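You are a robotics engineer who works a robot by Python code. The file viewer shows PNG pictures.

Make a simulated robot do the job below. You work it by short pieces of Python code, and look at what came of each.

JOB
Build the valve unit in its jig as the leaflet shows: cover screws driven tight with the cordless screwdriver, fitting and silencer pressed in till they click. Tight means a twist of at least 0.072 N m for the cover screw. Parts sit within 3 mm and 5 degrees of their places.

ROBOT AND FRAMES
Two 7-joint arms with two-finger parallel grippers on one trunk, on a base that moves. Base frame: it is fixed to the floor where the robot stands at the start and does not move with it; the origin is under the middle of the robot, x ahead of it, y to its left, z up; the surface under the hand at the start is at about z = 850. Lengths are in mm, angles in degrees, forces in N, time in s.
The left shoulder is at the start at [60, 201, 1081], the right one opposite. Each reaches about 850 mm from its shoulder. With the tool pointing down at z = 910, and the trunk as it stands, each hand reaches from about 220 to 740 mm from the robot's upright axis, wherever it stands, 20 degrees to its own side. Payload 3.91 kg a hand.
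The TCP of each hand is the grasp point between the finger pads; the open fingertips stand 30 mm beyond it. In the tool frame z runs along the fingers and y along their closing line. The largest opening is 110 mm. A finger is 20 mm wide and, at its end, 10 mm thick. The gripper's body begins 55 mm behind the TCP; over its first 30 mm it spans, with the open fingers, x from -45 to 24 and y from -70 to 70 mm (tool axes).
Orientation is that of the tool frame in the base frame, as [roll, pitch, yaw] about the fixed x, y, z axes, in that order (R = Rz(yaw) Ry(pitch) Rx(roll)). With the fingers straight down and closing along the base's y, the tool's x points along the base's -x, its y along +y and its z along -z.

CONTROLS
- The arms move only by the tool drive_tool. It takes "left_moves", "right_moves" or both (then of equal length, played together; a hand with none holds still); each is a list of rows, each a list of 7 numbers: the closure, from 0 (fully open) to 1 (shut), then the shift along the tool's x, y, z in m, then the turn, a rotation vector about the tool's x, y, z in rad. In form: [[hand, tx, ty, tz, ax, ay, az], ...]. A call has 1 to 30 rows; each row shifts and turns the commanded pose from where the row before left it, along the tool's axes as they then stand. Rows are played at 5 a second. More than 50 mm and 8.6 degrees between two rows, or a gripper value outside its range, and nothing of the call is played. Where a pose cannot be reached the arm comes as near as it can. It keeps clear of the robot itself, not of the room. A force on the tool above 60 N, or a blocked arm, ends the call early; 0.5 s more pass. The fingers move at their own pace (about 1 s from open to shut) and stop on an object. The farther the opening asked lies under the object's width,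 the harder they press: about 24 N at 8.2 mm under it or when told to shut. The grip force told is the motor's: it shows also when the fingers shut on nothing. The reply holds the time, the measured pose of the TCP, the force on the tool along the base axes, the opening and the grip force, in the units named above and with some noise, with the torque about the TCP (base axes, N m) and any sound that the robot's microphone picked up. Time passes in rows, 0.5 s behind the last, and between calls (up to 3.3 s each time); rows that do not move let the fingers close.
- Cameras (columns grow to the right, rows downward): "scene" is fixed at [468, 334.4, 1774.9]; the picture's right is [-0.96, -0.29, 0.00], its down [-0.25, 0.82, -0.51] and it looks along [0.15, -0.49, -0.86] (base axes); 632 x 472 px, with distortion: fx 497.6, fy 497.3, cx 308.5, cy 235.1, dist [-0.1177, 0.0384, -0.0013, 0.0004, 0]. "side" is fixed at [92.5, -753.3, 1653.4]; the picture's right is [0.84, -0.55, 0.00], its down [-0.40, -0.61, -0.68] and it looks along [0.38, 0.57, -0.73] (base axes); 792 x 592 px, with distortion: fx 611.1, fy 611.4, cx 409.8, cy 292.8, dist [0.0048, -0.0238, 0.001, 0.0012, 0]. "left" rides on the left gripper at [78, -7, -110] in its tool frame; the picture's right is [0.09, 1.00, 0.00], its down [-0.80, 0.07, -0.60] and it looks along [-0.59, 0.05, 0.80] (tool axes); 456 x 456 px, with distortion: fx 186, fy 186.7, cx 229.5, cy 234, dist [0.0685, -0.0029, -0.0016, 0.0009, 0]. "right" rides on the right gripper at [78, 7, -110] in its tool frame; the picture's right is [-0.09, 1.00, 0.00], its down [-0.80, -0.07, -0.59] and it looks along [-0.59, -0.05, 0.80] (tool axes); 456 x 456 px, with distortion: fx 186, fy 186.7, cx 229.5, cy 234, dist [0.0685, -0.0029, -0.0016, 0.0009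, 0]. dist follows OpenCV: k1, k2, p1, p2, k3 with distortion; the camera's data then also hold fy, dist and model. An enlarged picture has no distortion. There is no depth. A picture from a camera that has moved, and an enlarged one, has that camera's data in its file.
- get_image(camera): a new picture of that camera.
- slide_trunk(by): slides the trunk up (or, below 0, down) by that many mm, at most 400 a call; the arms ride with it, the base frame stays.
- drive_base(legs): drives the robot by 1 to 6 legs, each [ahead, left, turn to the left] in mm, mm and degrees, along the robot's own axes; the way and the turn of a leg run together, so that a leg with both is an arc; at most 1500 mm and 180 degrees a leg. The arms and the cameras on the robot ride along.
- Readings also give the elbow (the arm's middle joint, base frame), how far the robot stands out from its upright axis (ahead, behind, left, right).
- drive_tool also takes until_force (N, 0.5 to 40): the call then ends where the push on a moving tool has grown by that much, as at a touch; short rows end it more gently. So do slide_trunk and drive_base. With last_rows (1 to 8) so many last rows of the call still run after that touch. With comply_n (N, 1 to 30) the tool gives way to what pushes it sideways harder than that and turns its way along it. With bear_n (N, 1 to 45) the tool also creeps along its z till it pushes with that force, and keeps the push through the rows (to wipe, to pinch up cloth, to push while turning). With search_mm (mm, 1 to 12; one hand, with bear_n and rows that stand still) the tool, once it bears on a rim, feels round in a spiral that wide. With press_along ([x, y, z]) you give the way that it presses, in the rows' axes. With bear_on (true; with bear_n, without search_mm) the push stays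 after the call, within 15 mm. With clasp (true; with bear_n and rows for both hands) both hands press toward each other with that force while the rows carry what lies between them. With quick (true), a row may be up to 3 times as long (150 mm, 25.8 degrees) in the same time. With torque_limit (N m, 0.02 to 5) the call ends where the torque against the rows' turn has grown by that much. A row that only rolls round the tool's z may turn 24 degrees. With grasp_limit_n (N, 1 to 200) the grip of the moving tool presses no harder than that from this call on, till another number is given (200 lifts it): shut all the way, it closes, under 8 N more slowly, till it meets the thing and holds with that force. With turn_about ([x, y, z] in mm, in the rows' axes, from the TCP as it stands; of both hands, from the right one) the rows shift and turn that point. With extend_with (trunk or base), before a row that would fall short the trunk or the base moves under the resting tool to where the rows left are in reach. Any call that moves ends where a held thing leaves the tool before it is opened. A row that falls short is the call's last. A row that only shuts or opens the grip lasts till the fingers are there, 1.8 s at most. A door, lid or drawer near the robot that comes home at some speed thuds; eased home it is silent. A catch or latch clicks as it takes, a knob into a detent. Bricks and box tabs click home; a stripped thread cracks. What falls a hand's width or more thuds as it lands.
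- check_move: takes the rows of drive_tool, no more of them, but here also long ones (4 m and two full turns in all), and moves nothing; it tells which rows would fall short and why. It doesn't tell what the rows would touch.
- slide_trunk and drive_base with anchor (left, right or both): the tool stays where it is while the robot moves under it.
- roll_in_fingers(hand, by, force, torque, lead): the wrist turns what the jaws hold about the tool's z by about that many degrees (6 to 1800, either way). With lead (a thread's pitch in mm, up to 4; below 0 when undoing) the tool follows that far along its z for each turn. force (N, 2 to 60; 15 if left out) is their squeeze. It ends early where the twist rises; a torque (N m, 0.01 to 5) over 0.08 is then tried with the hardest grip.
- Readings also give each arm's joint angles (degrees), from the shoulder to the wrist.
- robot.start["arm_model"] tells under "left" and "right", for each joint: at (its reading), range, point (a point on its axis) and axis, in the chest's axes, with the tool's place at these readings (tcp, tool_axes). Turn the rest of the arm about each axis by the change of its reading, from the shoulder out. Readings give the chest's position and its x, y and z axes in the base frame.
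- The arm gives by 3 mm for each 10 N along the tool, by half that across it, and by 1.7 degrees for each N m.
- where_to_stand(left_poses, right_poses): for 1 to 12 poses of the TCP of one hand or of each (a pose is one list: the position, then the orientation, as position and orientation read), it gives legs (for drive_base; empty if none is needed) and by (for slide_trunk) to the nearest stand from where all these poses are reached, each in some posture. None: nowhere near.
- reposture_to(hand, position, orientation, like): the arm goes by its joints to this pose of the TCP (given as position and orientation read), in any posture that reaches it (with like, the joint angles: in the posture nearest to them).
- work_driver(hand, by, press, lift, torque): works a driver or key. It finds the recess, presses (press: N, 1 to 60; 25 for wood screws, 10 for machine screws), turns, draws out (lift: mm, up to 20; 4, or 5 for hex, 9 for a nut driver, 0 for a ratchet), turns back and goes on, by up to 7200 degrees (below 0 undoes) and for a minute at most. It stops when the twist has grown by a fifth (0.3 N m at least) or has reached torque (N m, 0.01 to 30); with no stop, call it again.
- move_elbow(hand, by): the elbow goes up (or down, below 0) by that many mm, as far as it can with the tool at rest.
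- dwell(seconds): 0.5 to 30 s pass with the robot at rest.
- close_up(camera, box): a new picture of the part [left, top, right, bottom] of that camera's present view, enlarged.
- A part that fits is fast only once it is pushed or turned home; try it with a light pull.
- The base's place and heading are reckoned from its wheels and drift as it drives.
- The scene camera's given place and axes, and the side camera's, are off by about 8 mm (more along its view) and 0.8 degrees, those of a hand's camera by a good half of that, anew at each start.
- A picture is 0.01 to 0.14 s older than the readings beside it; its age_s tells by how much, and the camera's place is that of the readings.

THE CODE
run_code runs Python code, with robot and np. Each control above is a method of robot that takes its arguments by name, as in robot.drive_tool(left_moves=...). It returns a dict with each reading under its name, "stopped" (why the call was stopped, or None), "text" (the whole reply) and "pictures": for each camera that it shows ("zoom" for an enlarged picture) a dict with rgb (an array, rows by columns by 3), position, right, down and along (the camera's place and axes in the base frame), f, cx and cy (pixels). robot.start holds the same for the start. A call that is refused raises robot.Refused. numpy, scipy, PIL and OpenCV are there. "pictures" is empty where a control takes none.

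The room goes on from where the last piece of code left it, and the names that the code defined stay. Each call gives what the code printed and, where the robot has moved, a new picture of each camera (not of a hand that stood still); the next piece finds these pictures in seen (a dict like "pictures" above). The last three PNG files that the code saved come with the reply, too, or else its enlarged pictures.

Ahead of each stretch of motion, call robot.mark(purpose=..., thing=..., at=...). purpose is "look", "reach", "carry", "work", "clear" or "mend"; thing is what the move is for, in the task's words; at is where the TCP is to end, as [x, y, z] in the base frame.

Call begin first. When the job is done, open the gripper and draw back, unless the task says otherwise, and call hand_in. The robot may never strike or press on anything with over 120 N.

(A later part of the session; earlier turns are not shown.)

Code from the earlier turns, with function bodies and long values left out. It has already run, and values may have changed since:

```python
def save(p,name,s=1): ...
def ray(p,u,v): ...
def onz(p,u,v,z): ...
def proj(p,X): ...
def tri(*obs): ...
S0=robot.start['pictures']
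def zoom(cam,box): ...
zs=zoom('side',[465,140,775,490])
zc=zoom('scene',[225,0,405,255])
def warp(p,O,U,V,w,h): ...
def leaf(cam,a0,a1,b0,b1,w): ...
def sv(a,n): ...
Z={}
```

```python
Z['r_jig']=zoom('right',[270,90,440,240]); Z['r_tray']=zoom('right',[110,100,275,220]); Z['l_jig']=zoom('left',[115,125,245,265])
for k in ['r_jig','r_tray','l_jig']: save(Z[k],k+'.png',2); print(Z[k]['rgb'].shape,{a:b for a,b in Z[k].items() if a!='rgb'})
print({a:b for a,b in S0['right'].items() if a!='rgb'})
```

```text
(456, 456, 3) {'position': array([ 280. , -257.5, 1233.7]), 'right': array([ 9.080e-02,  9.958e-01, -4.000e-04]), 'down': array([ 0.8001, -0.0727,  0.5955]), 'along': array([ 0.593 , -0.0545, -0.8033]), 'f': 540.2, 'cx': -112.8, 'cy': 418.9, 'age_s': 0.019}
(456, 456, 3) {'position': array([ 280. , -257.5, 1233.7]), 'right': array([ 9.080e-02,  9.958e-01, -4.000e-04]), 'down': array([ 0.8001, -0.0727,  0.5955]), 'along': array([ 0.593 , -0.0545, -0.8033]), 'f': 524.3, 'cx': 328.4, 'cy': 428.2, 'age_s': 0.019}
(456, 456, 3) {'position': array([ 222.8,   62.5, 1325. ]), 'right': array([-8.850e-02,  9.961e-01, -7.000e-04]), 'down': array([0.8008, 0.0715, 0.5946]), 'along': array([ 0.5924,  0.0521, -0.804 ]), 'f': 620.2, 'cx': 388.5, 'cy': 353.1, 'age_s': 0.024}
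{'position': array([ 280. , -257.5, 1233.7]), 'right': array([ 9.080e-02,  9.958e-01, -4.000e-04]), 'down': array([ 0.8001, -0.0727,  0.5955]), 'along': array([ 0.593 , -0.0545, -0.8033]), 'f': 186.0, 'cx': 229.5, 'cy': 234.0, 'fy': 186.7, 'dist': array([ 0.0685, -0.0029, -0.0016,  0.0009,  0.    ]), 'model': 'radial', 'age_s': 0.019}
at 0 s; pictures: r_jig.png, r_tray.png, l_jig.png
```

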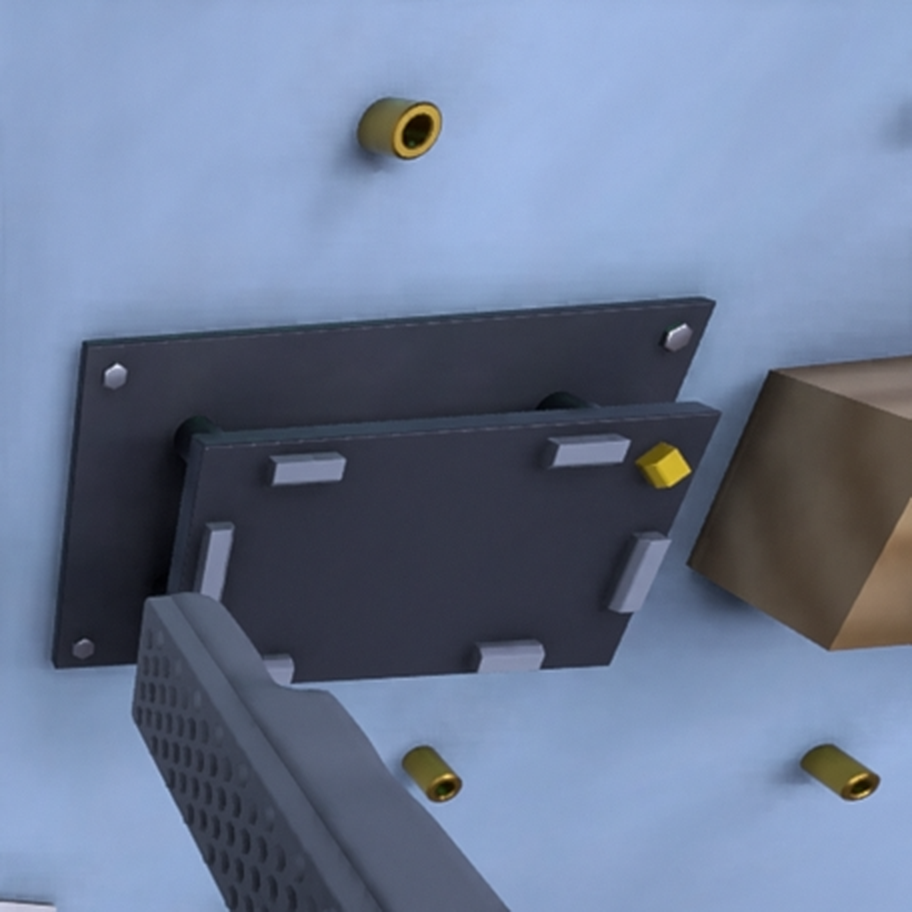

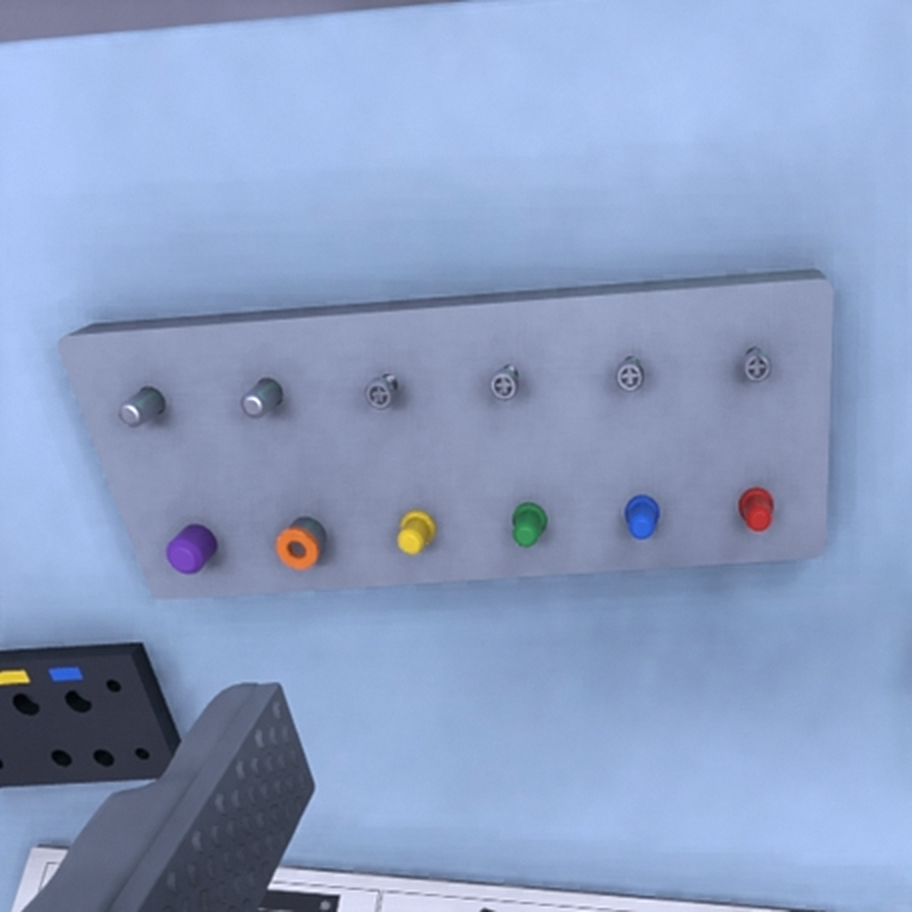

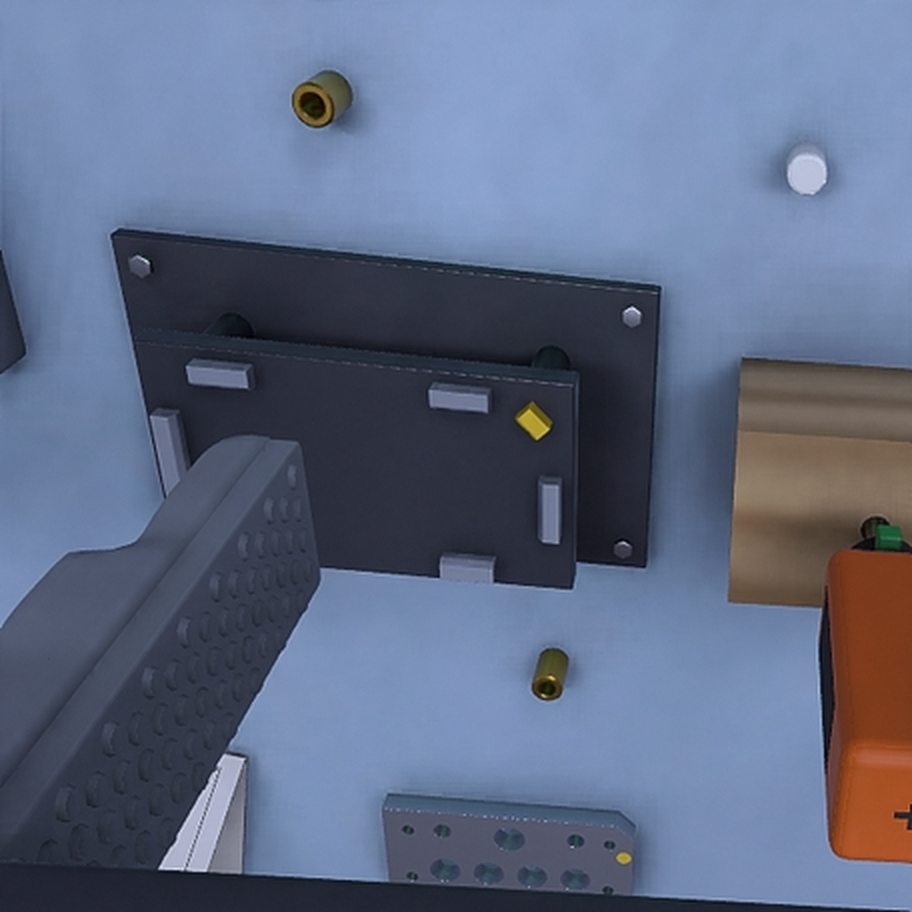

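```python
Z['l_drv']=zoom('left',[210,135,330,275]); Z['s_drv']=zoom('side',[245,170,360,280]); Z['c_cov']=zoom('scene',[362,92,467,171])
save(Z['l_drv'],'l_drv.png',2);save(Z['s_drv'],'s_drv.png',1.5);save(Z['c_cov'],'c_cov.png',1.5)
```

```text
at 0 s; pictures: l_drv.png, s_drv.png, c_cov.png
```

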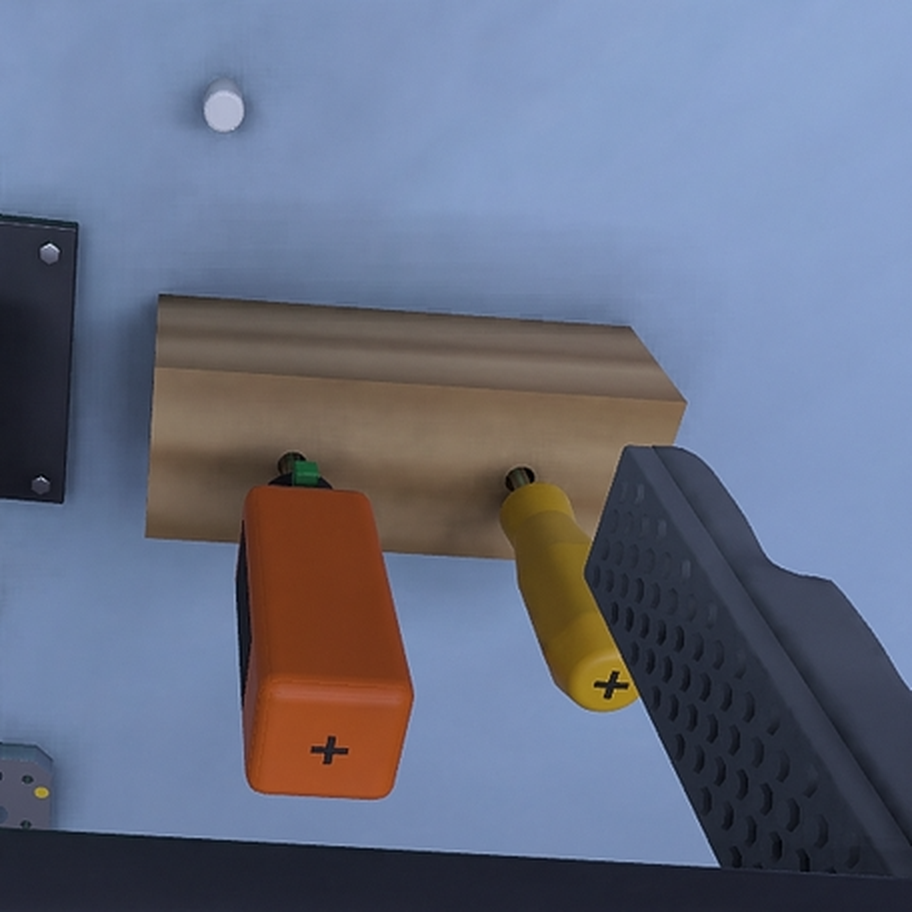

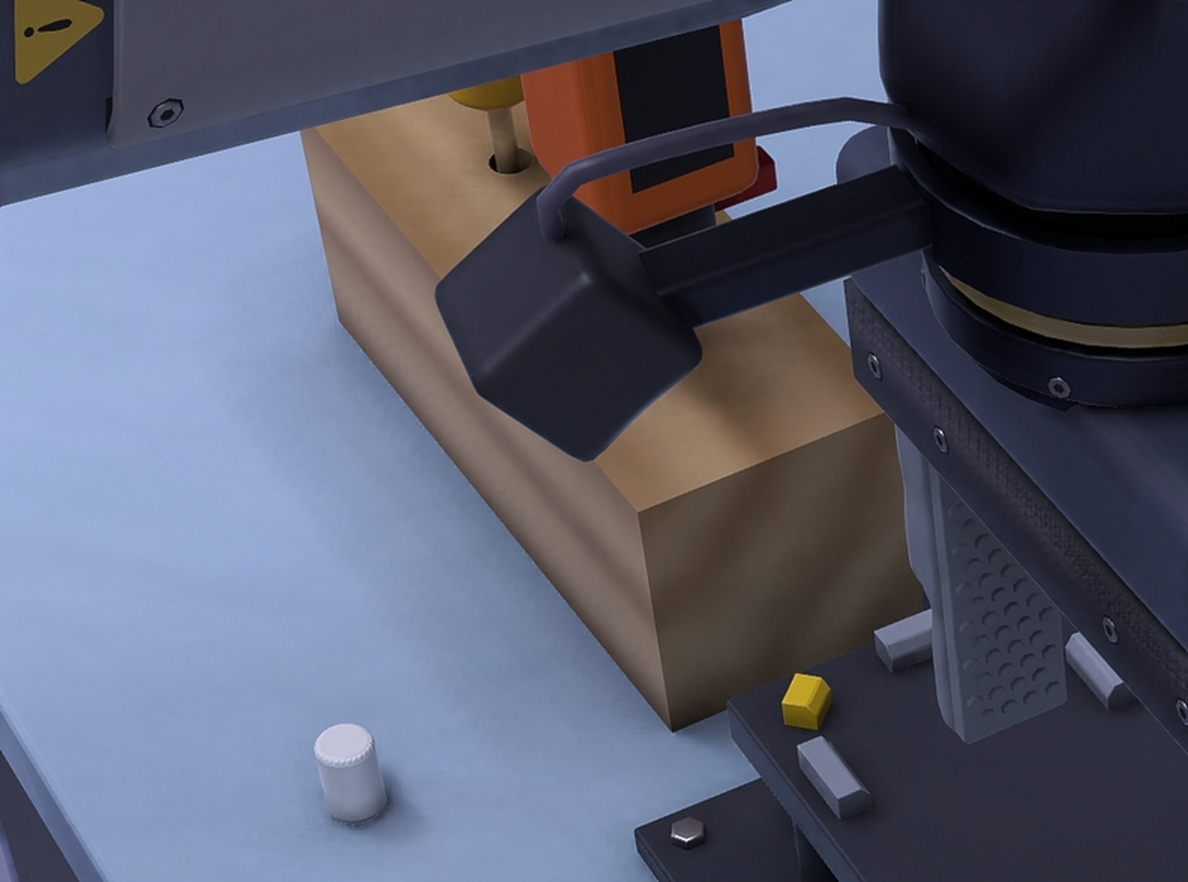

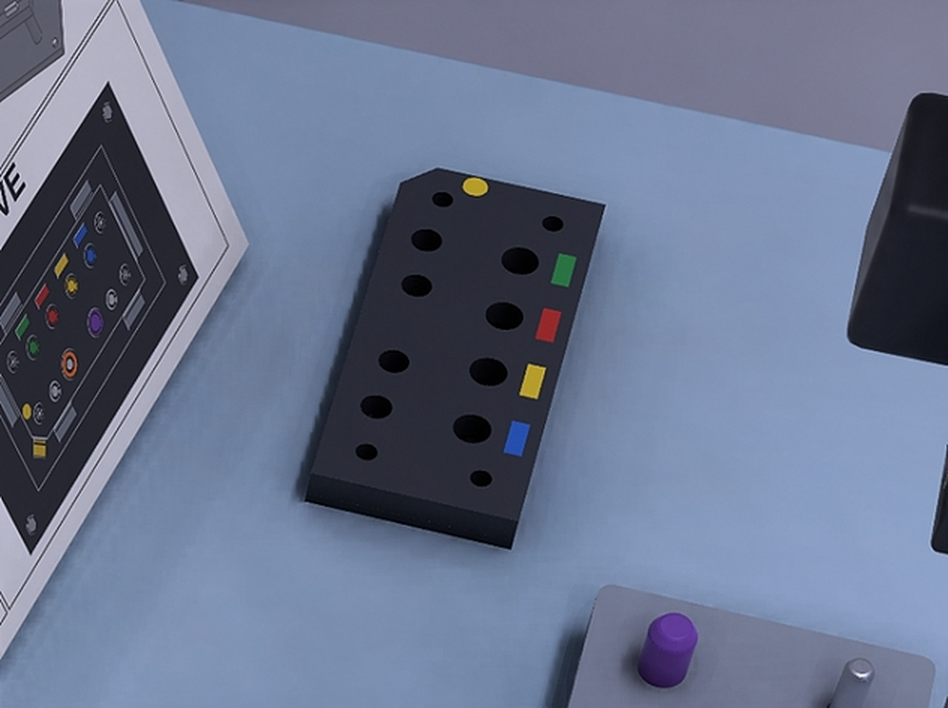

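```python
Z['c_far']=zoom('scene',[180,130,285,209]); Z['c_sl3']=zoom('scene',[240,360,345,439]); Z['r_cov']=zoom('right',[70,170,150,250])
save(Z['c_far'],'c_far.png',1.5);save(Z['c_sl3'],'c_sl3.png',1.5);save(Z['r_cov'],'r_cov.png',2)
```

```text
at 0 s; pictures: c_far.png, c_sl3.png, r_cov.png
```

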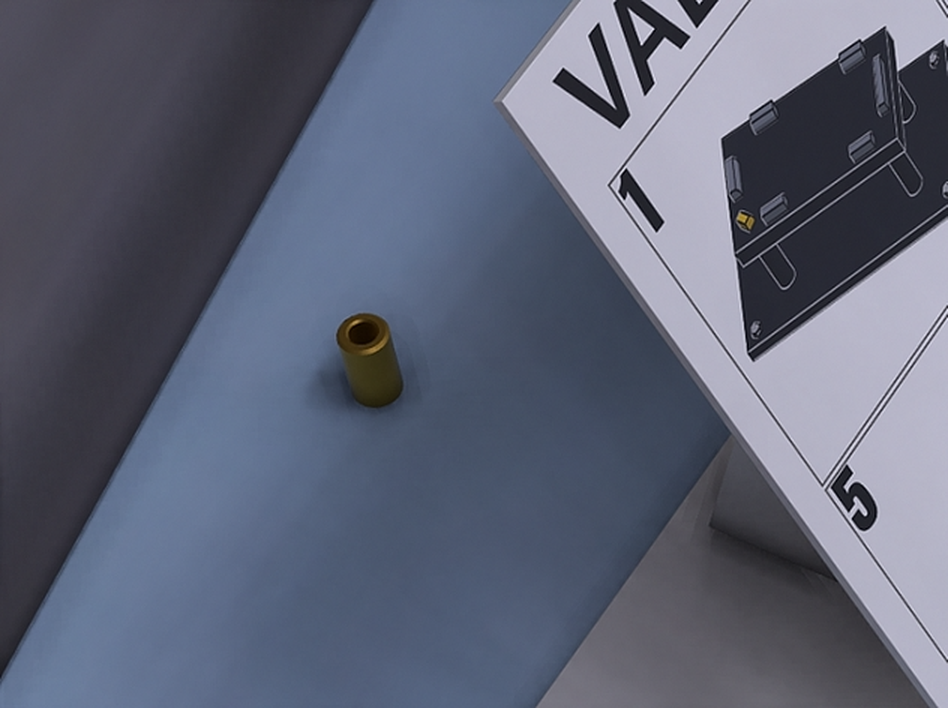

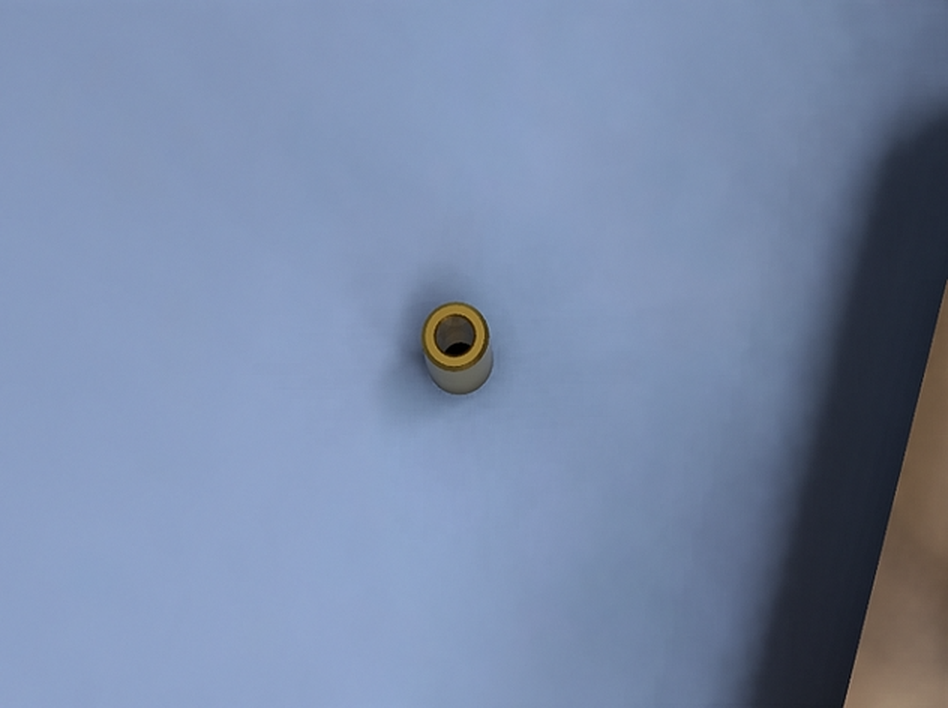

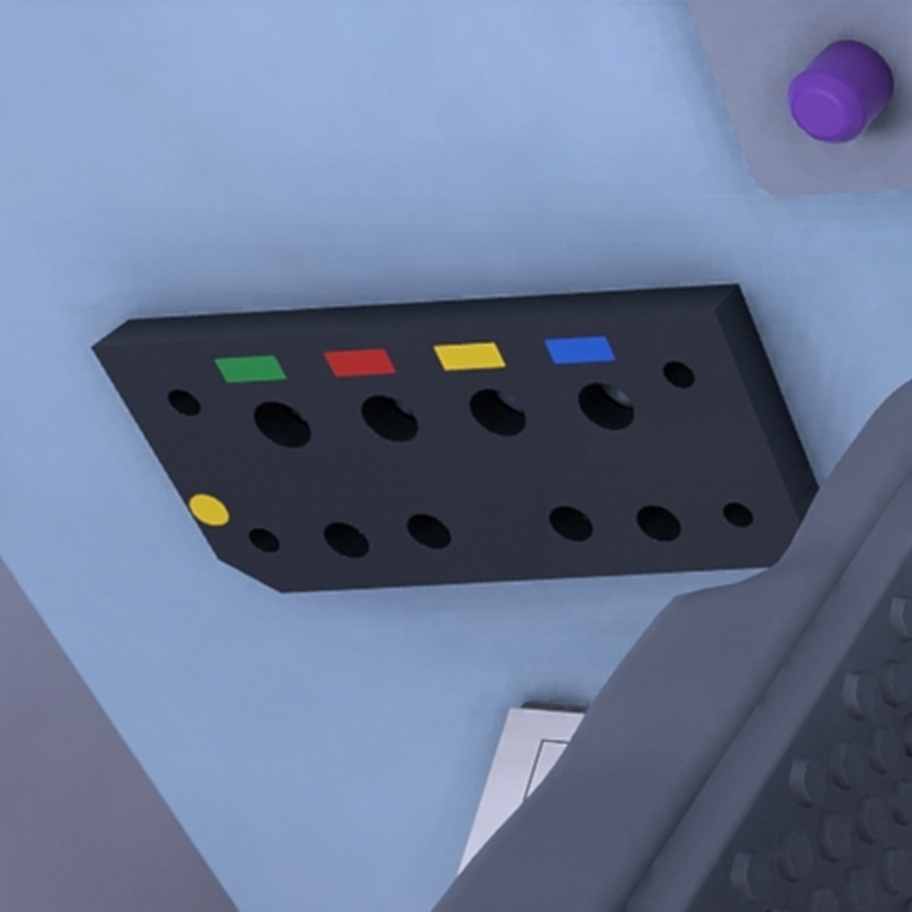

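```python
from scipy.optimize import least_squares
from scipy.spatial.transform import Rotation as Rot
np.set_printoptions(precision=2,suppress=True,linewidth=160)
CAM={'c':'scene','s':'side','l':'left','r':'right'}
OBS=[]  # (pic key, name, u, v)
def add(k,s,**pts):
    for n,(u,v) in pts.items(): OBS.append((k,n,(u+.5)/s-.5,(v+.5)/s-.5))
add('c_jig',1.5,bFR=(343,70),bNR=(609,143),bFL=(215,516),bNL=(503,604),tFR=(370,50),tNR=(602,111),tFL=(261,431),tNL=(510,503),gFR=(324,46),gNR=(639,131),gFL=(179,538),gNL=(525,640),slA=(759,358),slB=(55,365),drv=(357,645))
add('s_jig',1.5,bNL=(242,296),bNR=(595,781),bFR=(980,604),tNL=(280,174),tNR=(582,574),gNL=(192,296),gNR=(581,836),gFR=(1037,627),slA=(183,643))
add('r_jig',2,bNR=(115,376),bNL=(678,338),bFR=(83,649),tNR=(203,447),tNL=(721,412),tFL=(610,665),gNR=(84,347),gNL=(716,301),gFR=(53,667),slA=(418,130),slB=(444,787),slC=(860,786))
add('l_jig',2,bNR=(139,266),bNL=(631,316),bFL=(623,550),tNR=(136,341),tNL=(579,383),tFL=(573,588),gNR=(112,236),gNL=(661,292),gFL=(646,567),slA=(314,104),slB=(547,686),filt=(807,174),m_dot=(624,858),m_f=(509,839),m_d1=(576,841),m_d2=(442,831))
add('c_tray',1.5,purple=(474,79),orange=(455,163),yellow=(434,245),green=(412,333),blue=(391,424),red=(368,517),dw2=(605,106),dw1=(588,189),s4=(567,280),s3=(548,368),s2=(528,460),s1=(508,555))
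add('s_tray',1.5,purple=(850,594),orange=(761,483),yellow=(677,369),green=(598,264),blue=(521,165),red=(449,71),dw2=(694,682),dw1=(608,561),s4=(527,453),s3=(449,344),s2=(375,241),s1=(305,143))
add('r_tray',2,purple=(184,555),orange=(297,550),yellow=(411,543),green=(526,535),blue=(643,527),red=(759,519),dw2=(130,415),dw1=(254,405),s4=(378,395),s3=(504,386),s2=(630,376),s1=(757,367))
add('s_cov',1.5,c_dot=(845,672),c_s1=(849,611),c_s2=(705,710),c_s3=(320,234),c_s4=(459,147),c_g=(663,606),c_r=(575,499),c_y=(491,395),c_b=(408,294),c_d1=(783,524),c_fit=(706,441),c_sil=(590,302),c_d2=(526,219))
add('c_cov',1.5,c_dot=(475,187),c_s1=(442,199),c_s2=(552,224),c_s3=(481,478),c_s4=(366,452),c_g=(519,261),c_r=(504,316),c_y=(488,371),c_b=(471,428),c_d1=(426,240),c_fit=(416,285),c_sil=(393,361),c_d2=(376,406))
add('r_cov',2,c_dot=(209,510),c_s1=(264,540),c_s2=(184,402),c_s3=(679,374),c_s4=(738,514),c_g=(282,424),c_r=(389,418),c_y=(497,412),c_b=(606,406),c_d1=(346,539),c_fit=(429,531),c_sil=(571,523),c_d2=(658,523))
add('c_mid',1.5,m_dot=(306,570),m_s1=(352,550),m_s2=(216,509),m_s3=(372,123),m_s4=(503,160),m_g=(269,448),m_r=(304,361),m_y=(338,276),m_b=(372,192),m_d1=(383,482),m_f=(425,349),m_d2=(482,225),slB=(839,541))
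add('s_mid',1.5,m_dot=(191,453),m_s1=(180,484),m_s2=(296,437),m_s3=(552,685),m_s4=(433,737),m_g=(316,486),m_r=(371,539),m_y=(427,594),m_b=(485,650),m_d1=(217,526),m_f=(307,605),m_d2=(384,693),b_s3=(813,162),b_s4=(925,126),b_d2=(968,163),b_b=(873,193),b_y=(924,244),b_r=(977,296))
add('c_body',1.5,b_s3=(396,534),b_s4=(274,484),b_r=(510,303),b_y=(461,381),b_b=(412,461),b_d2=(310,420))
add('c_drv',1.5,drv=(451,131),filt=(719,295),man=(390,461),bFL=(320,13),bNL=(583,93))
add('l_drv',2,drv=(329,749),man=(611,685),filt=(224,108))
add('s_drv',1.5,filt=(344,743),bNL=(687,829))
add('c_sl3',1.5,slC=(455,335))
COR={c:np.zeros(6) for c in 'cslr'}
def fix(p,c,cor=None):
    cor=COR[c] if cor is None else cor
    R=np.stack([p['right'],p['down'],p['along']],1); U,_,Vt=np.linalg.svd(R); R=U@Vt
    q=dict(p); q['position']=np.array(p['position'])+R@cor[:3]
    R2=R@Rot.from_rotvec(np.radians(cor[3:])).as_matrix()
    q['right'],q['down'],q['along']=R2.T
    return q
def F(k): return fix(Z[k],k[0])
PT={}
def ba(extra=None,verbose=True,sig=0.25):
    global PT,PC
    names=sorted({o[1] for o in OBS if len({q[0] for q in OBS if q[1]==o[1]})>1})
    X0=np.array([PT[n] if n in PT else tri(*[(F(o[0]),o[2],o[3]) for o in OBS if o[1]==n])[0] for n in names])
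    keys=sorted({o[0] for o in OBS}); ix={n:i for i,n in enumerate(names)}
    grp={k:(np.array([ix[o[1]] for o in OBS if o[0]==k and o[1] in ix]),np.array([o[2:] for o in OBS if o[0]==k and o[1] in ix])) for k in keys}
    keys=[k for k in keys if len(grp[k][0])]
    hk=sorted({(k[0],tuple(Z[k]['position'])) for k in keys if k[0] in 'lr'})
    def unpack(x):
        return {c:x[6*i:6*i+6] for i,c in enumerate('cslr')},{h:x[24+6*i:30+6*i] for i,h in enumerate(hk)},x[24+6*len(hk):].reshape(-1,3)
    def res(x,det=False):
        C,Hc,X=unpack(x); out=[];d={}
        for k in keys:
            cor=C[k[0]]+(Hc[(k[0],tuple(Z[k]['position']))] if k[0] in 'lr' else 0)
            p=fix(Z[k],k[0],cor); i,uv=grp[k]
            dist=(X[i]-p['position'])@p['along']
            e=(proj(p,X[i])-uv)*(dist/p['f'])[:,None]; d[k]=(i,e); out.append(e.ravel()/sig)
        for c in 'cslr':
            s=np.array([5,5,8,.5,.5,.5]) if c in 'cs' else np.array([3,3,4,.35,.35,.35])
            out.append(C[c]/s)
        for h in hk: out.append(Hc[h]/np.array([.3,.3,.3,.1,.1,.1]))
        if extra: out.append(np.array(extra({n:X[ix[n]] for n in names},C)))
        return d if det else np.concatenate(out)
    x0=np.concatenate([COR[c] for c in 'cslr']+[np.zeros(6*len(hk)),X0.ravel()])
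    s=least_squares(res,x0,method='lm')
    C,Hc,X=unpack(s.x)
    for c in C: COR[c]=C[c].copy()
    PT.update({n:X[ix[n]] for n in names}); PC=Hc
    if verbose:
        print(COR); 
        for k,(i,e) in res(s.x,True).items():
            m=np.linalg.norm(e,axis=1); print(k,'rms %.2f'%np.sqrt((m**2).mean()),'worst',names[i[m.argmax()]],'%.2f'%m.max())
    return s
def level(P,C):
    o=[]
    for g in (['bFR','bNR','bFL','bNL'],['tFR','tNR','tFL','tNL'],['gFR','gNR','gFL','gNL'],['slA','slB','slC'],['s1','s2','s3','s4'],['red','green','blue','yellow'],[n for n in P if n.startswith('c_')],[n for n in P if n.startswith('m_')],[n for n in P if n.startswith('b_')]):
        z=np.array([P[n][2] for n in g if n in P]); o+=list((z-z.mean())/0.15)
    return o
s=ba(level)
for n in PT: print(n,PT[n])
```

```text
{'c': array([ 6.36,  3.4 ,  6.98,  0.2 , -0.72,  0.81]), 's': array([-0.91, -0.75, -1.02,  0.69, -0.04, -0.37]), 'l': array([-1.98,  0.15,  3.69, -0.  ,  0.16,  0.34]), 'r': array([ 1.82,  2.36, -3.  , -0.63, -0.3 , -0.22])}
c_body rms 0.07 worst b_r 0.14
c_cov rms 0.13 worst c_dot 0.22
c_drv rms 0.28 worst filt 0.42
c_jig rms 0.48 worst tNL 0.98
c_mid rms 0.14 worst slB 0.33
c_sl3 rms 0.15 worst slC 0.15
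c_tray rms 0.26 worst purple 0.56
l_drv rms 0.60 worst filt 0.91
l_jig rms 0.50 worst tNL 1.32
r_cov rms 0.12 worst c_dot 0.28
r_jig rms 0.29 worst gNR 0.42
r_tray rms 0.33 worst purple 0.87
s_cov rms 0.09 worst c_b 0.16
s_drv rms 0.34 worst filt 0.44
s_jig rms 0.28 worst slA 0.52
s_mid rms 0.09 worst m_s4 0.15
s_tray rms 0.17 worst purple 0.40
bFL [487.17  20.48 862.29]
bFR [ 483.06 -158.1   862.27]
bNL [387.78  22.65 862.21]
bNR [ 383.65 -155.93  862.29]
b_b [845.17   4.74 875.86]
b_d2 [871.82   1.73 875.84]
b_r [840.17 -38.6  875.81]
b_s3 [841.15  22.16 875.82]
b_s4 [872.79  18.64 875.85]
b_y [842.7  -16.88 875.84]
blue [ 404.96 -274.57  888.01]
c_b [ 463.97 -509.96  864.29]
c_d1 [ 488.95 -575.94  864.34]
c_d2 [ 490.65 -510.62  864.37]
c_dot [ 479.56 -600.01  864.39]
c_fit [ 488.47 -558.08  864.35]
c_g [ 462.28 -575.32  864.28]
c_r [ 462.73 -553.54  864.29]
c_s1 [ 487.59 -592.82  864.34]
c_s2 [ 455.87 -591.97  864.28]
c_s3 [ 458.36 -492.91  864.31]
c_s4 [ 490.08 -493.61  864.34]
c_sil [ 489.27 -528.37  864.33]
c_y [ 463.35 -531.85  864.31]
drv [ 438.58  116.44 1076.13]
dw1 [ 354.62 -392.62  890.  ]
dw2 [ 353.85 -432.4   890.18]
filt [329.79  82.45 871.34]
gFL [496.82  30.12 858.9 ]
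gFR [ 491.97 -168.17  858.8 ]
gNL [378.55  32.4  859.02]
gNR [ 374.46 -165.41  858.92]
green [ 404.33 -314.37  888.01]
m_b [678.   -66.87 865.15]
m_d1 [652.77  -0.75 865.14]
m_d2 [651.29 -66.27 865.14]
m_dot [662.31  23.25 865.19]
m_f [654.04 -33.63 865.15]
m_g [679.51  -1.35 865.13]
m_r [679.02 -23.11 865.15]
m_s1 [654.16  16.   865.09]
m_s2 [685.85  15.35 865.11]
m_s3 [683.62 -83.65 865.09]
m_s4 [651.86 -83.08 865.08]
m_y [678.52 -44.9  865.14]
man [ 433.77  199.6  1046.64]
orange [ 402.27 -393.97  887.04]
purple [ 401.27 -433.27  888.3 ]
red [ 405.82 -235.32  888.01]
s1 [ 358.32 -234.3   886.86]
s2 [ 357.46 -273.82  886.84]
s3 [ 356.66 -313.49  886.88]
s4 [ 355.74 -353.32  886.85]
slA [321.41 -81.57 875.05]
slB [551.99 -11.44 874.95]
slC [565.74 154.91 874.89]
tFL [478.17   5.61 910.75]
tNL [395.81   7.45 910.55]
tNR [ 392.6  -140.57  910.61]
yellow [ 403.32 -354.08  888.07]
at 0 s; pictures: none, as the robot has not moved
```

```python
def dims(P,C):
    o=level(P,C)
    D=lambda a,b,d,s=0.2: o.append((np.linalg.norm(P[a]-P[b])-d)/s)
    D('bFL','bFR',180);D('bNL','bNR',180);D('bFL','bNL',100);D('bFR','bNR',100)
    for q in 'cm': D(q+'_s1',q+'_s4',100);D(q+'_s2',q+'_s3',100);D(q+'_s1',q+'_s2',32);D(q+'_g',q+'_b',66)
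    D('s1','s4',120);D('red','yellow',120)
    return o
s=ba(dims)
for n in ['bFL','bFR','bNL','bNR','gNL','tNL','tNR','tFL','slA','slB','slC','filt','drv','man','s1','s4','dw1','dw2','red','yellow','orange','purple','m_f','c_r','b_r']: print(n,PT[n])
def at(k,s,u,v,z): return onz(F(k),(u+.5)/s-.5,(v+.5)/s-.5,z)
def T(*o): return tri(*[(F(k),(u+.5)/s-.5,(v+.5)/s-.5) for k,s,u,v in o])
print('far sleeve',at('c_far',1.5,363,332,PT['slA'][2]))
print('base bottom NR',T(('s_jig',1.5,581,854),('r_jig',2,85,341)))
print('wood NR bottom',T(('s_drv',1.5,673,731),('l_drv',2,160,295)),'top',T(('s_drv',1.5,640,512),('l_drv',2,155,368),('c_drv',1.5,539,146)))
Z['c0']=S0['scene'];Z['s0']=S0['side'];Z['l0']=S0['left'];Z['r0']=S0['right'];Z['s_leaf']=zs;Z['c_leaf']=zc
for nm,a,b in [('TL',(359,13),(171,265)),('TR',(687,326),(361,23)),('BR',(418,577),(451,222)),('BL',(197,245),(310,458))]: print(nm,T(('s_leaf',1,*a),('c_leaf',1,*b)))
print('foot',at('c_leaf',1,173,399,851), at('s_leaf',1,598,504,851))
print('far edge',at('c_far',1.5,372,0,850),at('c_far',1.5,0,678,850),at('c_body',1.5,0,503,850))
print('near edge',at('c_jig',1.5,947,150,850),at('c_jig',1.5,856,707,850),at('s_tray',1.5,0,340,850))
print('corner',at('c0',1,258,66,850),at('s0',1,418,90,850))
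print('leg foot',at('s0',1,266,386,0))
```

```text
{'c': array([ 4.26,  4.29,  2.56,  0.22, -0.73,  0.82]), 's': array([ 0.66,  0.92, -6.5 ,  0.68, -0.04, -0.37]), 'l': array([-0.55, -0.15,  3.59, -0.01,  0.15,  0.34]), 'r': array([ 0.75,  2.12, -2.45, -0.63, -0.31, -0.22])}
c_body rms 0.07 worst b_r 0.14
c_cov rms 0.13 worst c_dot 0.22
c_drv rms 0.29 worst filt 0.44
c_jig rms 0.48 worst tNL 0.99
c_mid rms 0.14 worst slB 0.34
c_sl3 rms 0.15 worst slC 0.15
c_tray rms 0.26 worst purple 0.56
l_drv rms 0.61 worst filt 0.92
l_jig rms 0.50 worst tNL 1.33
r_cov rms 0.11 worst c_dot 0.29
r_jig rms 0.30 worst gNR 0.42
r_tray rms 0.34 worst purple 0.87
s_cov rms 0.09 worst c_s3 0.18
s_drv rms 0.35 worst filt 0.44
s_jig rms 0.28 worst slA 0.51
s_mid rms 0.09 worst m_s1 0.13
s_tray rms 0.17 worst purple 0.40
bFL [488.74  21.44 858.76]
bFR [ 484.59 -158.52  858.73]
bNL [388.67  23.65 858.66]
bNR [ 384.51 -156.31  858.73]
gNL [379.35  33.47 855.44]
tNL [396.73   8.34 907.37]
tNR [ 393.49 -140.82  907.43]
tFL [479.72   6.47 907.57]
slA [321.75 -81.36 871.59]
slB [554.11 -10.73 871.49]
slC [567.97 156.9  871.42]
filt [330.2   83.91 867.88]
drv [ 439.77  118.18 1074.23]
man [ 434.93  201.97 1044.48]
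s1 [ 358.94 -235.29  883.49]
s4 [ 356.33 -355.25  883.47]
dw1 [ 355.21 -394.86  886.65]
dw2 [ 354.43 -434.96  886.83]
red [ 406.83 -236.25  884.64]
yellow [ 404.29 -356.1   884.69]
orange [ 403.23 -396.23  883.67]
purple [ 402.23 -435.84  884.94]
m_f [656.97 -33.12 861.6 ]
c_r [ 464.16 -557.08  860.75]
b_r [844.57 -38.16 872.33]
far sleeve [ 884.99 -296.96  871.59]
base bottom NR (array([ 375.56, -163.79,  846.53]), [0.26, 0.26])
wood NR bottom (array([405.09,  66.16, 848.4 ]), [0.17, 0.17]) top (array([404.85,  65.9 , 917.91]), [0.07, 0.4, 0.45])
TL (array([ 766.64, -187.97, 1114.26]), [0.27, 0.27])
TR (array([ 685.65, -599.72, 1114.73]), [0.41, 0.41])
BR (array([ 539.73, -571.65,  856.33]), [0.31, 0.31])
BL (array([ 620.85, -159.31,  854.83]), [0.46, 0.46])
foot [ 807.44 -194.97  851.  ] [ 727.21 -607.58  851.  ]
far edge [ 937.36 -423.71  850.  ] [ 942.37 -182.22  850.  ] [947.14  33.91 850.  ]
near edge [ 264.05 -192.22  850.  ] [269.65  22.32 850.  ] [ 262.6  -225.63  850.  ]
corner [ 928.43 -672.78  850.  ] [948.04 515.79 850.  ]
leg foot [337.4  476.01   0.  ]
at 0 s; pictures: none, as the robot has not moved
```

```python
Z['s_base']=zoom('side',[0,200,440,592]); Z['c_base']=zoom('scene',[440,180,632,472]); Z['l_base']=zoom('left',[80,0,380,170])
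save(Z['s_base'],'a.png',1.4);save(Z['c_base'],'b.png',1.6);save(Z['l_base'],'c.png',2)
```

```text
at 0 s; pictures: a.png, b.png, c.png
```

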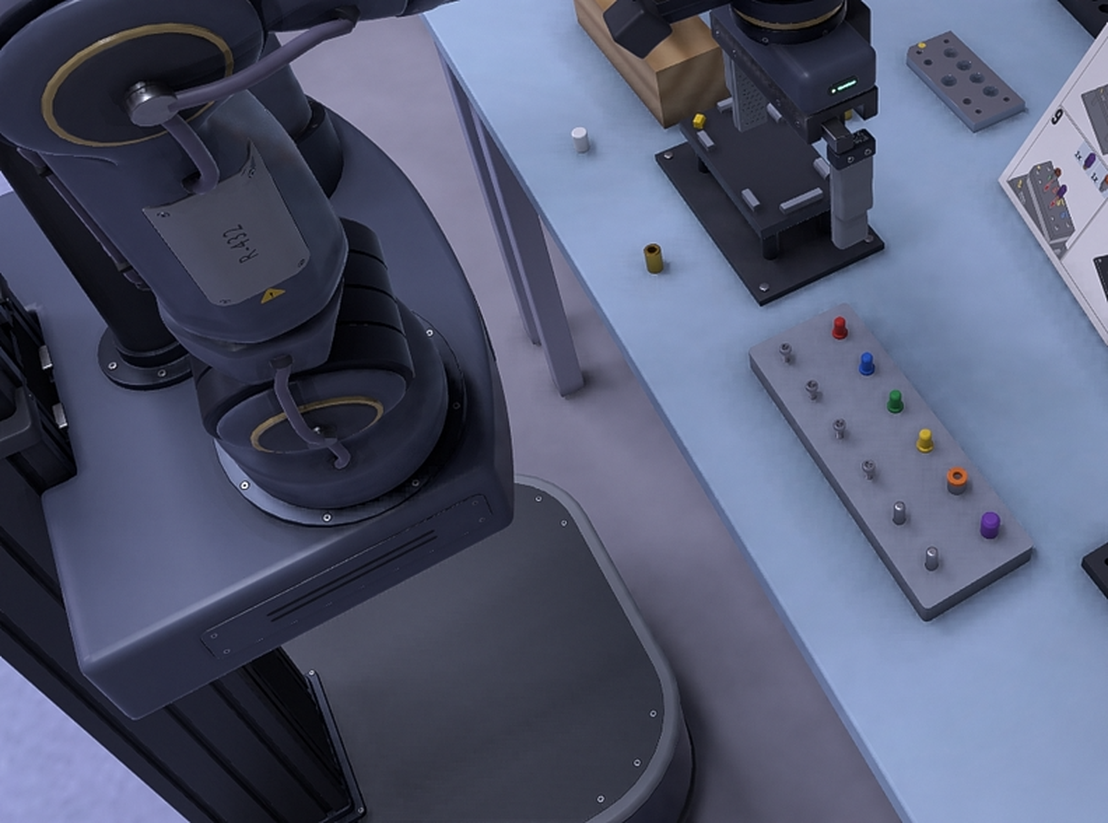

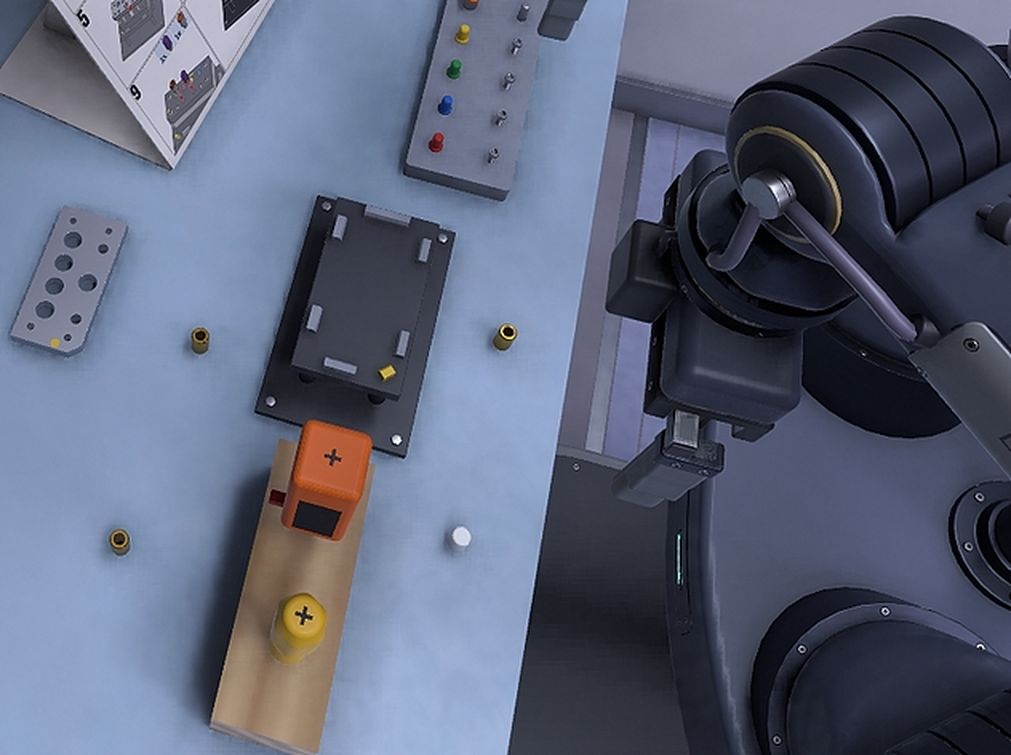

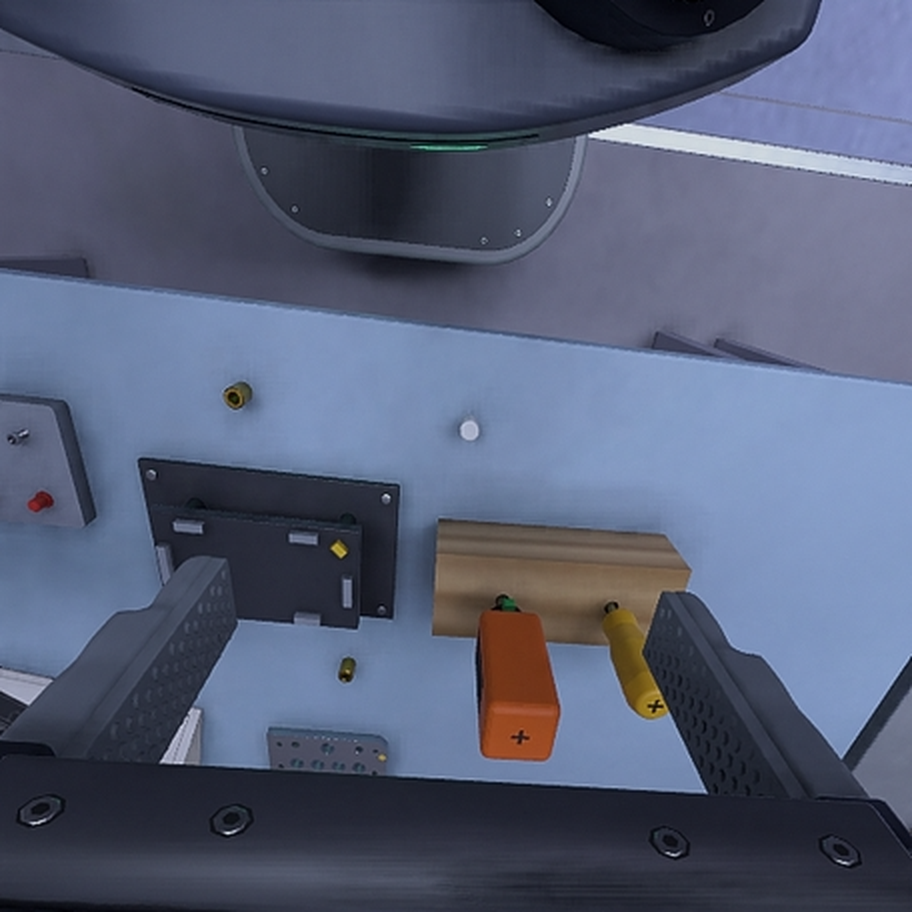

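```python
print('LED',T(('c_base',1.6,678,557),('l_base',2,448,146)))
for z in (800,820,840,860,880,900): print(z,'front corner bottom',at('s_base',1.4,512,522,z),'rear bottom',at('s_base',1.4,133,718,z),'top front',at('s_base',1.4,499,476,z),'top rear',at('s_base',1.4,85,665,z))
for z in (820,860,900): print(z,at('l_base',2,810,42,z),at('l_base',2,450,150,z),at('l_base',2,450,135,z))
for k,s_,u,v in [('c_body',1.5,542,116),('c_body',1.5,497,130),('c_body',1.5,615,176),('c_body',1.5,557,226),('c_body',1.5,457,187),('c_body',1.5,392,305)]: print(at(k,s_,u,v,PT['b_r'][2]))
for h in ('left','right'):
  for nm,P in [('body',[858,-30,885,180,0,180]),('sleeve',[885,-297,885,180,0,180])]:
    try:
        r=robot.where_to_stand(**{h+'_poses':[P]}); print(h,nm,r['text'])
    except robot.Refused as e: print(e)
```

```text
LED (array([179.71,  55.46, 869.56]), [0.82, 0.82])
800 front corner bottom [ 133.27 -208.27  800.  ] rear bottom [-134.88 -208.41  800.  ] top front [ 139.93 -165.65  800.  ] top rear [-154.93 -152.21  800.  ]
820 front corner bottom [ 132.26 -221.09  820.  ] rear bottom [-129.63 -221.23  820.  ] top front [ 138.78 -179.46  820.  ] top rear [-149.21 -166.34  820.  ]
840 front corner bottom [ 131.26 -233.91  840.  ] rear bottom [-124.38 -234.05  840.  ] top front [ 137.62 -193.28  840.  ] top rear [-143.49 -180.47  840.  ]
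860 front corner bottom [ 130.26 -246.73  860.  ] rear bottom [-119.13 -246.86  860.  ] top front [ 136.46 -207.09  860.  ] top rear [-137.78 -194.59  860.  ]
880 front corner bottom [ 129.25 -259.55  880.  ] rear bottom [-113.88 -259.68  880.  ] top front [ 135.3  -220.91  880.  ] top rear [-132.06 -208.72  880.  ]
900 front corner bottom [ 128.25 -272.37  900.  ] rear bottom [-108.63 -272.5   900.  ] top front [ 134.14 -234.72  900.  ] top rear [-126.34 -222.85  900.  ]
820 [110.69 262.97 820.  ] [175.79  56.66 820.  ] [168.83  56.11 820.  ]
860 [119.79 246.97 860.  ] [179.7  57.1 860. ] [173.29  56.59 860.  ]
900 [128.88 230.96 900.  ] [183.61  57.53 900.  ] [177.75  57.07 900.  ]
[857.35 -86.34 872.33]
[866.13 -79.83 872.33]
[834.17 -76.05 872.33]
[842.03 -59.85 872.33]
[868.96 -62.94 872.33]
[870.69 -29.92 872.33]
left body legs: [[225.0, -150.0, 0.0], [0.0, 0.0, -30.0]]
by: -200.0
left sleeve legs: [[225.0, -225.0, 0.0], [0.0, 0.0, -60.0]]
by: -200.0
right body legs: [[225.0, 75.0, 0.0], [0.0, 0.0, 30.0]]
by: -200.0
right sleeve legs: [[225.0, -150.0, 0.0], [0.0, 0.0, 60.0]]
by: -200.0
at 0 s; pictures: scene, side
```

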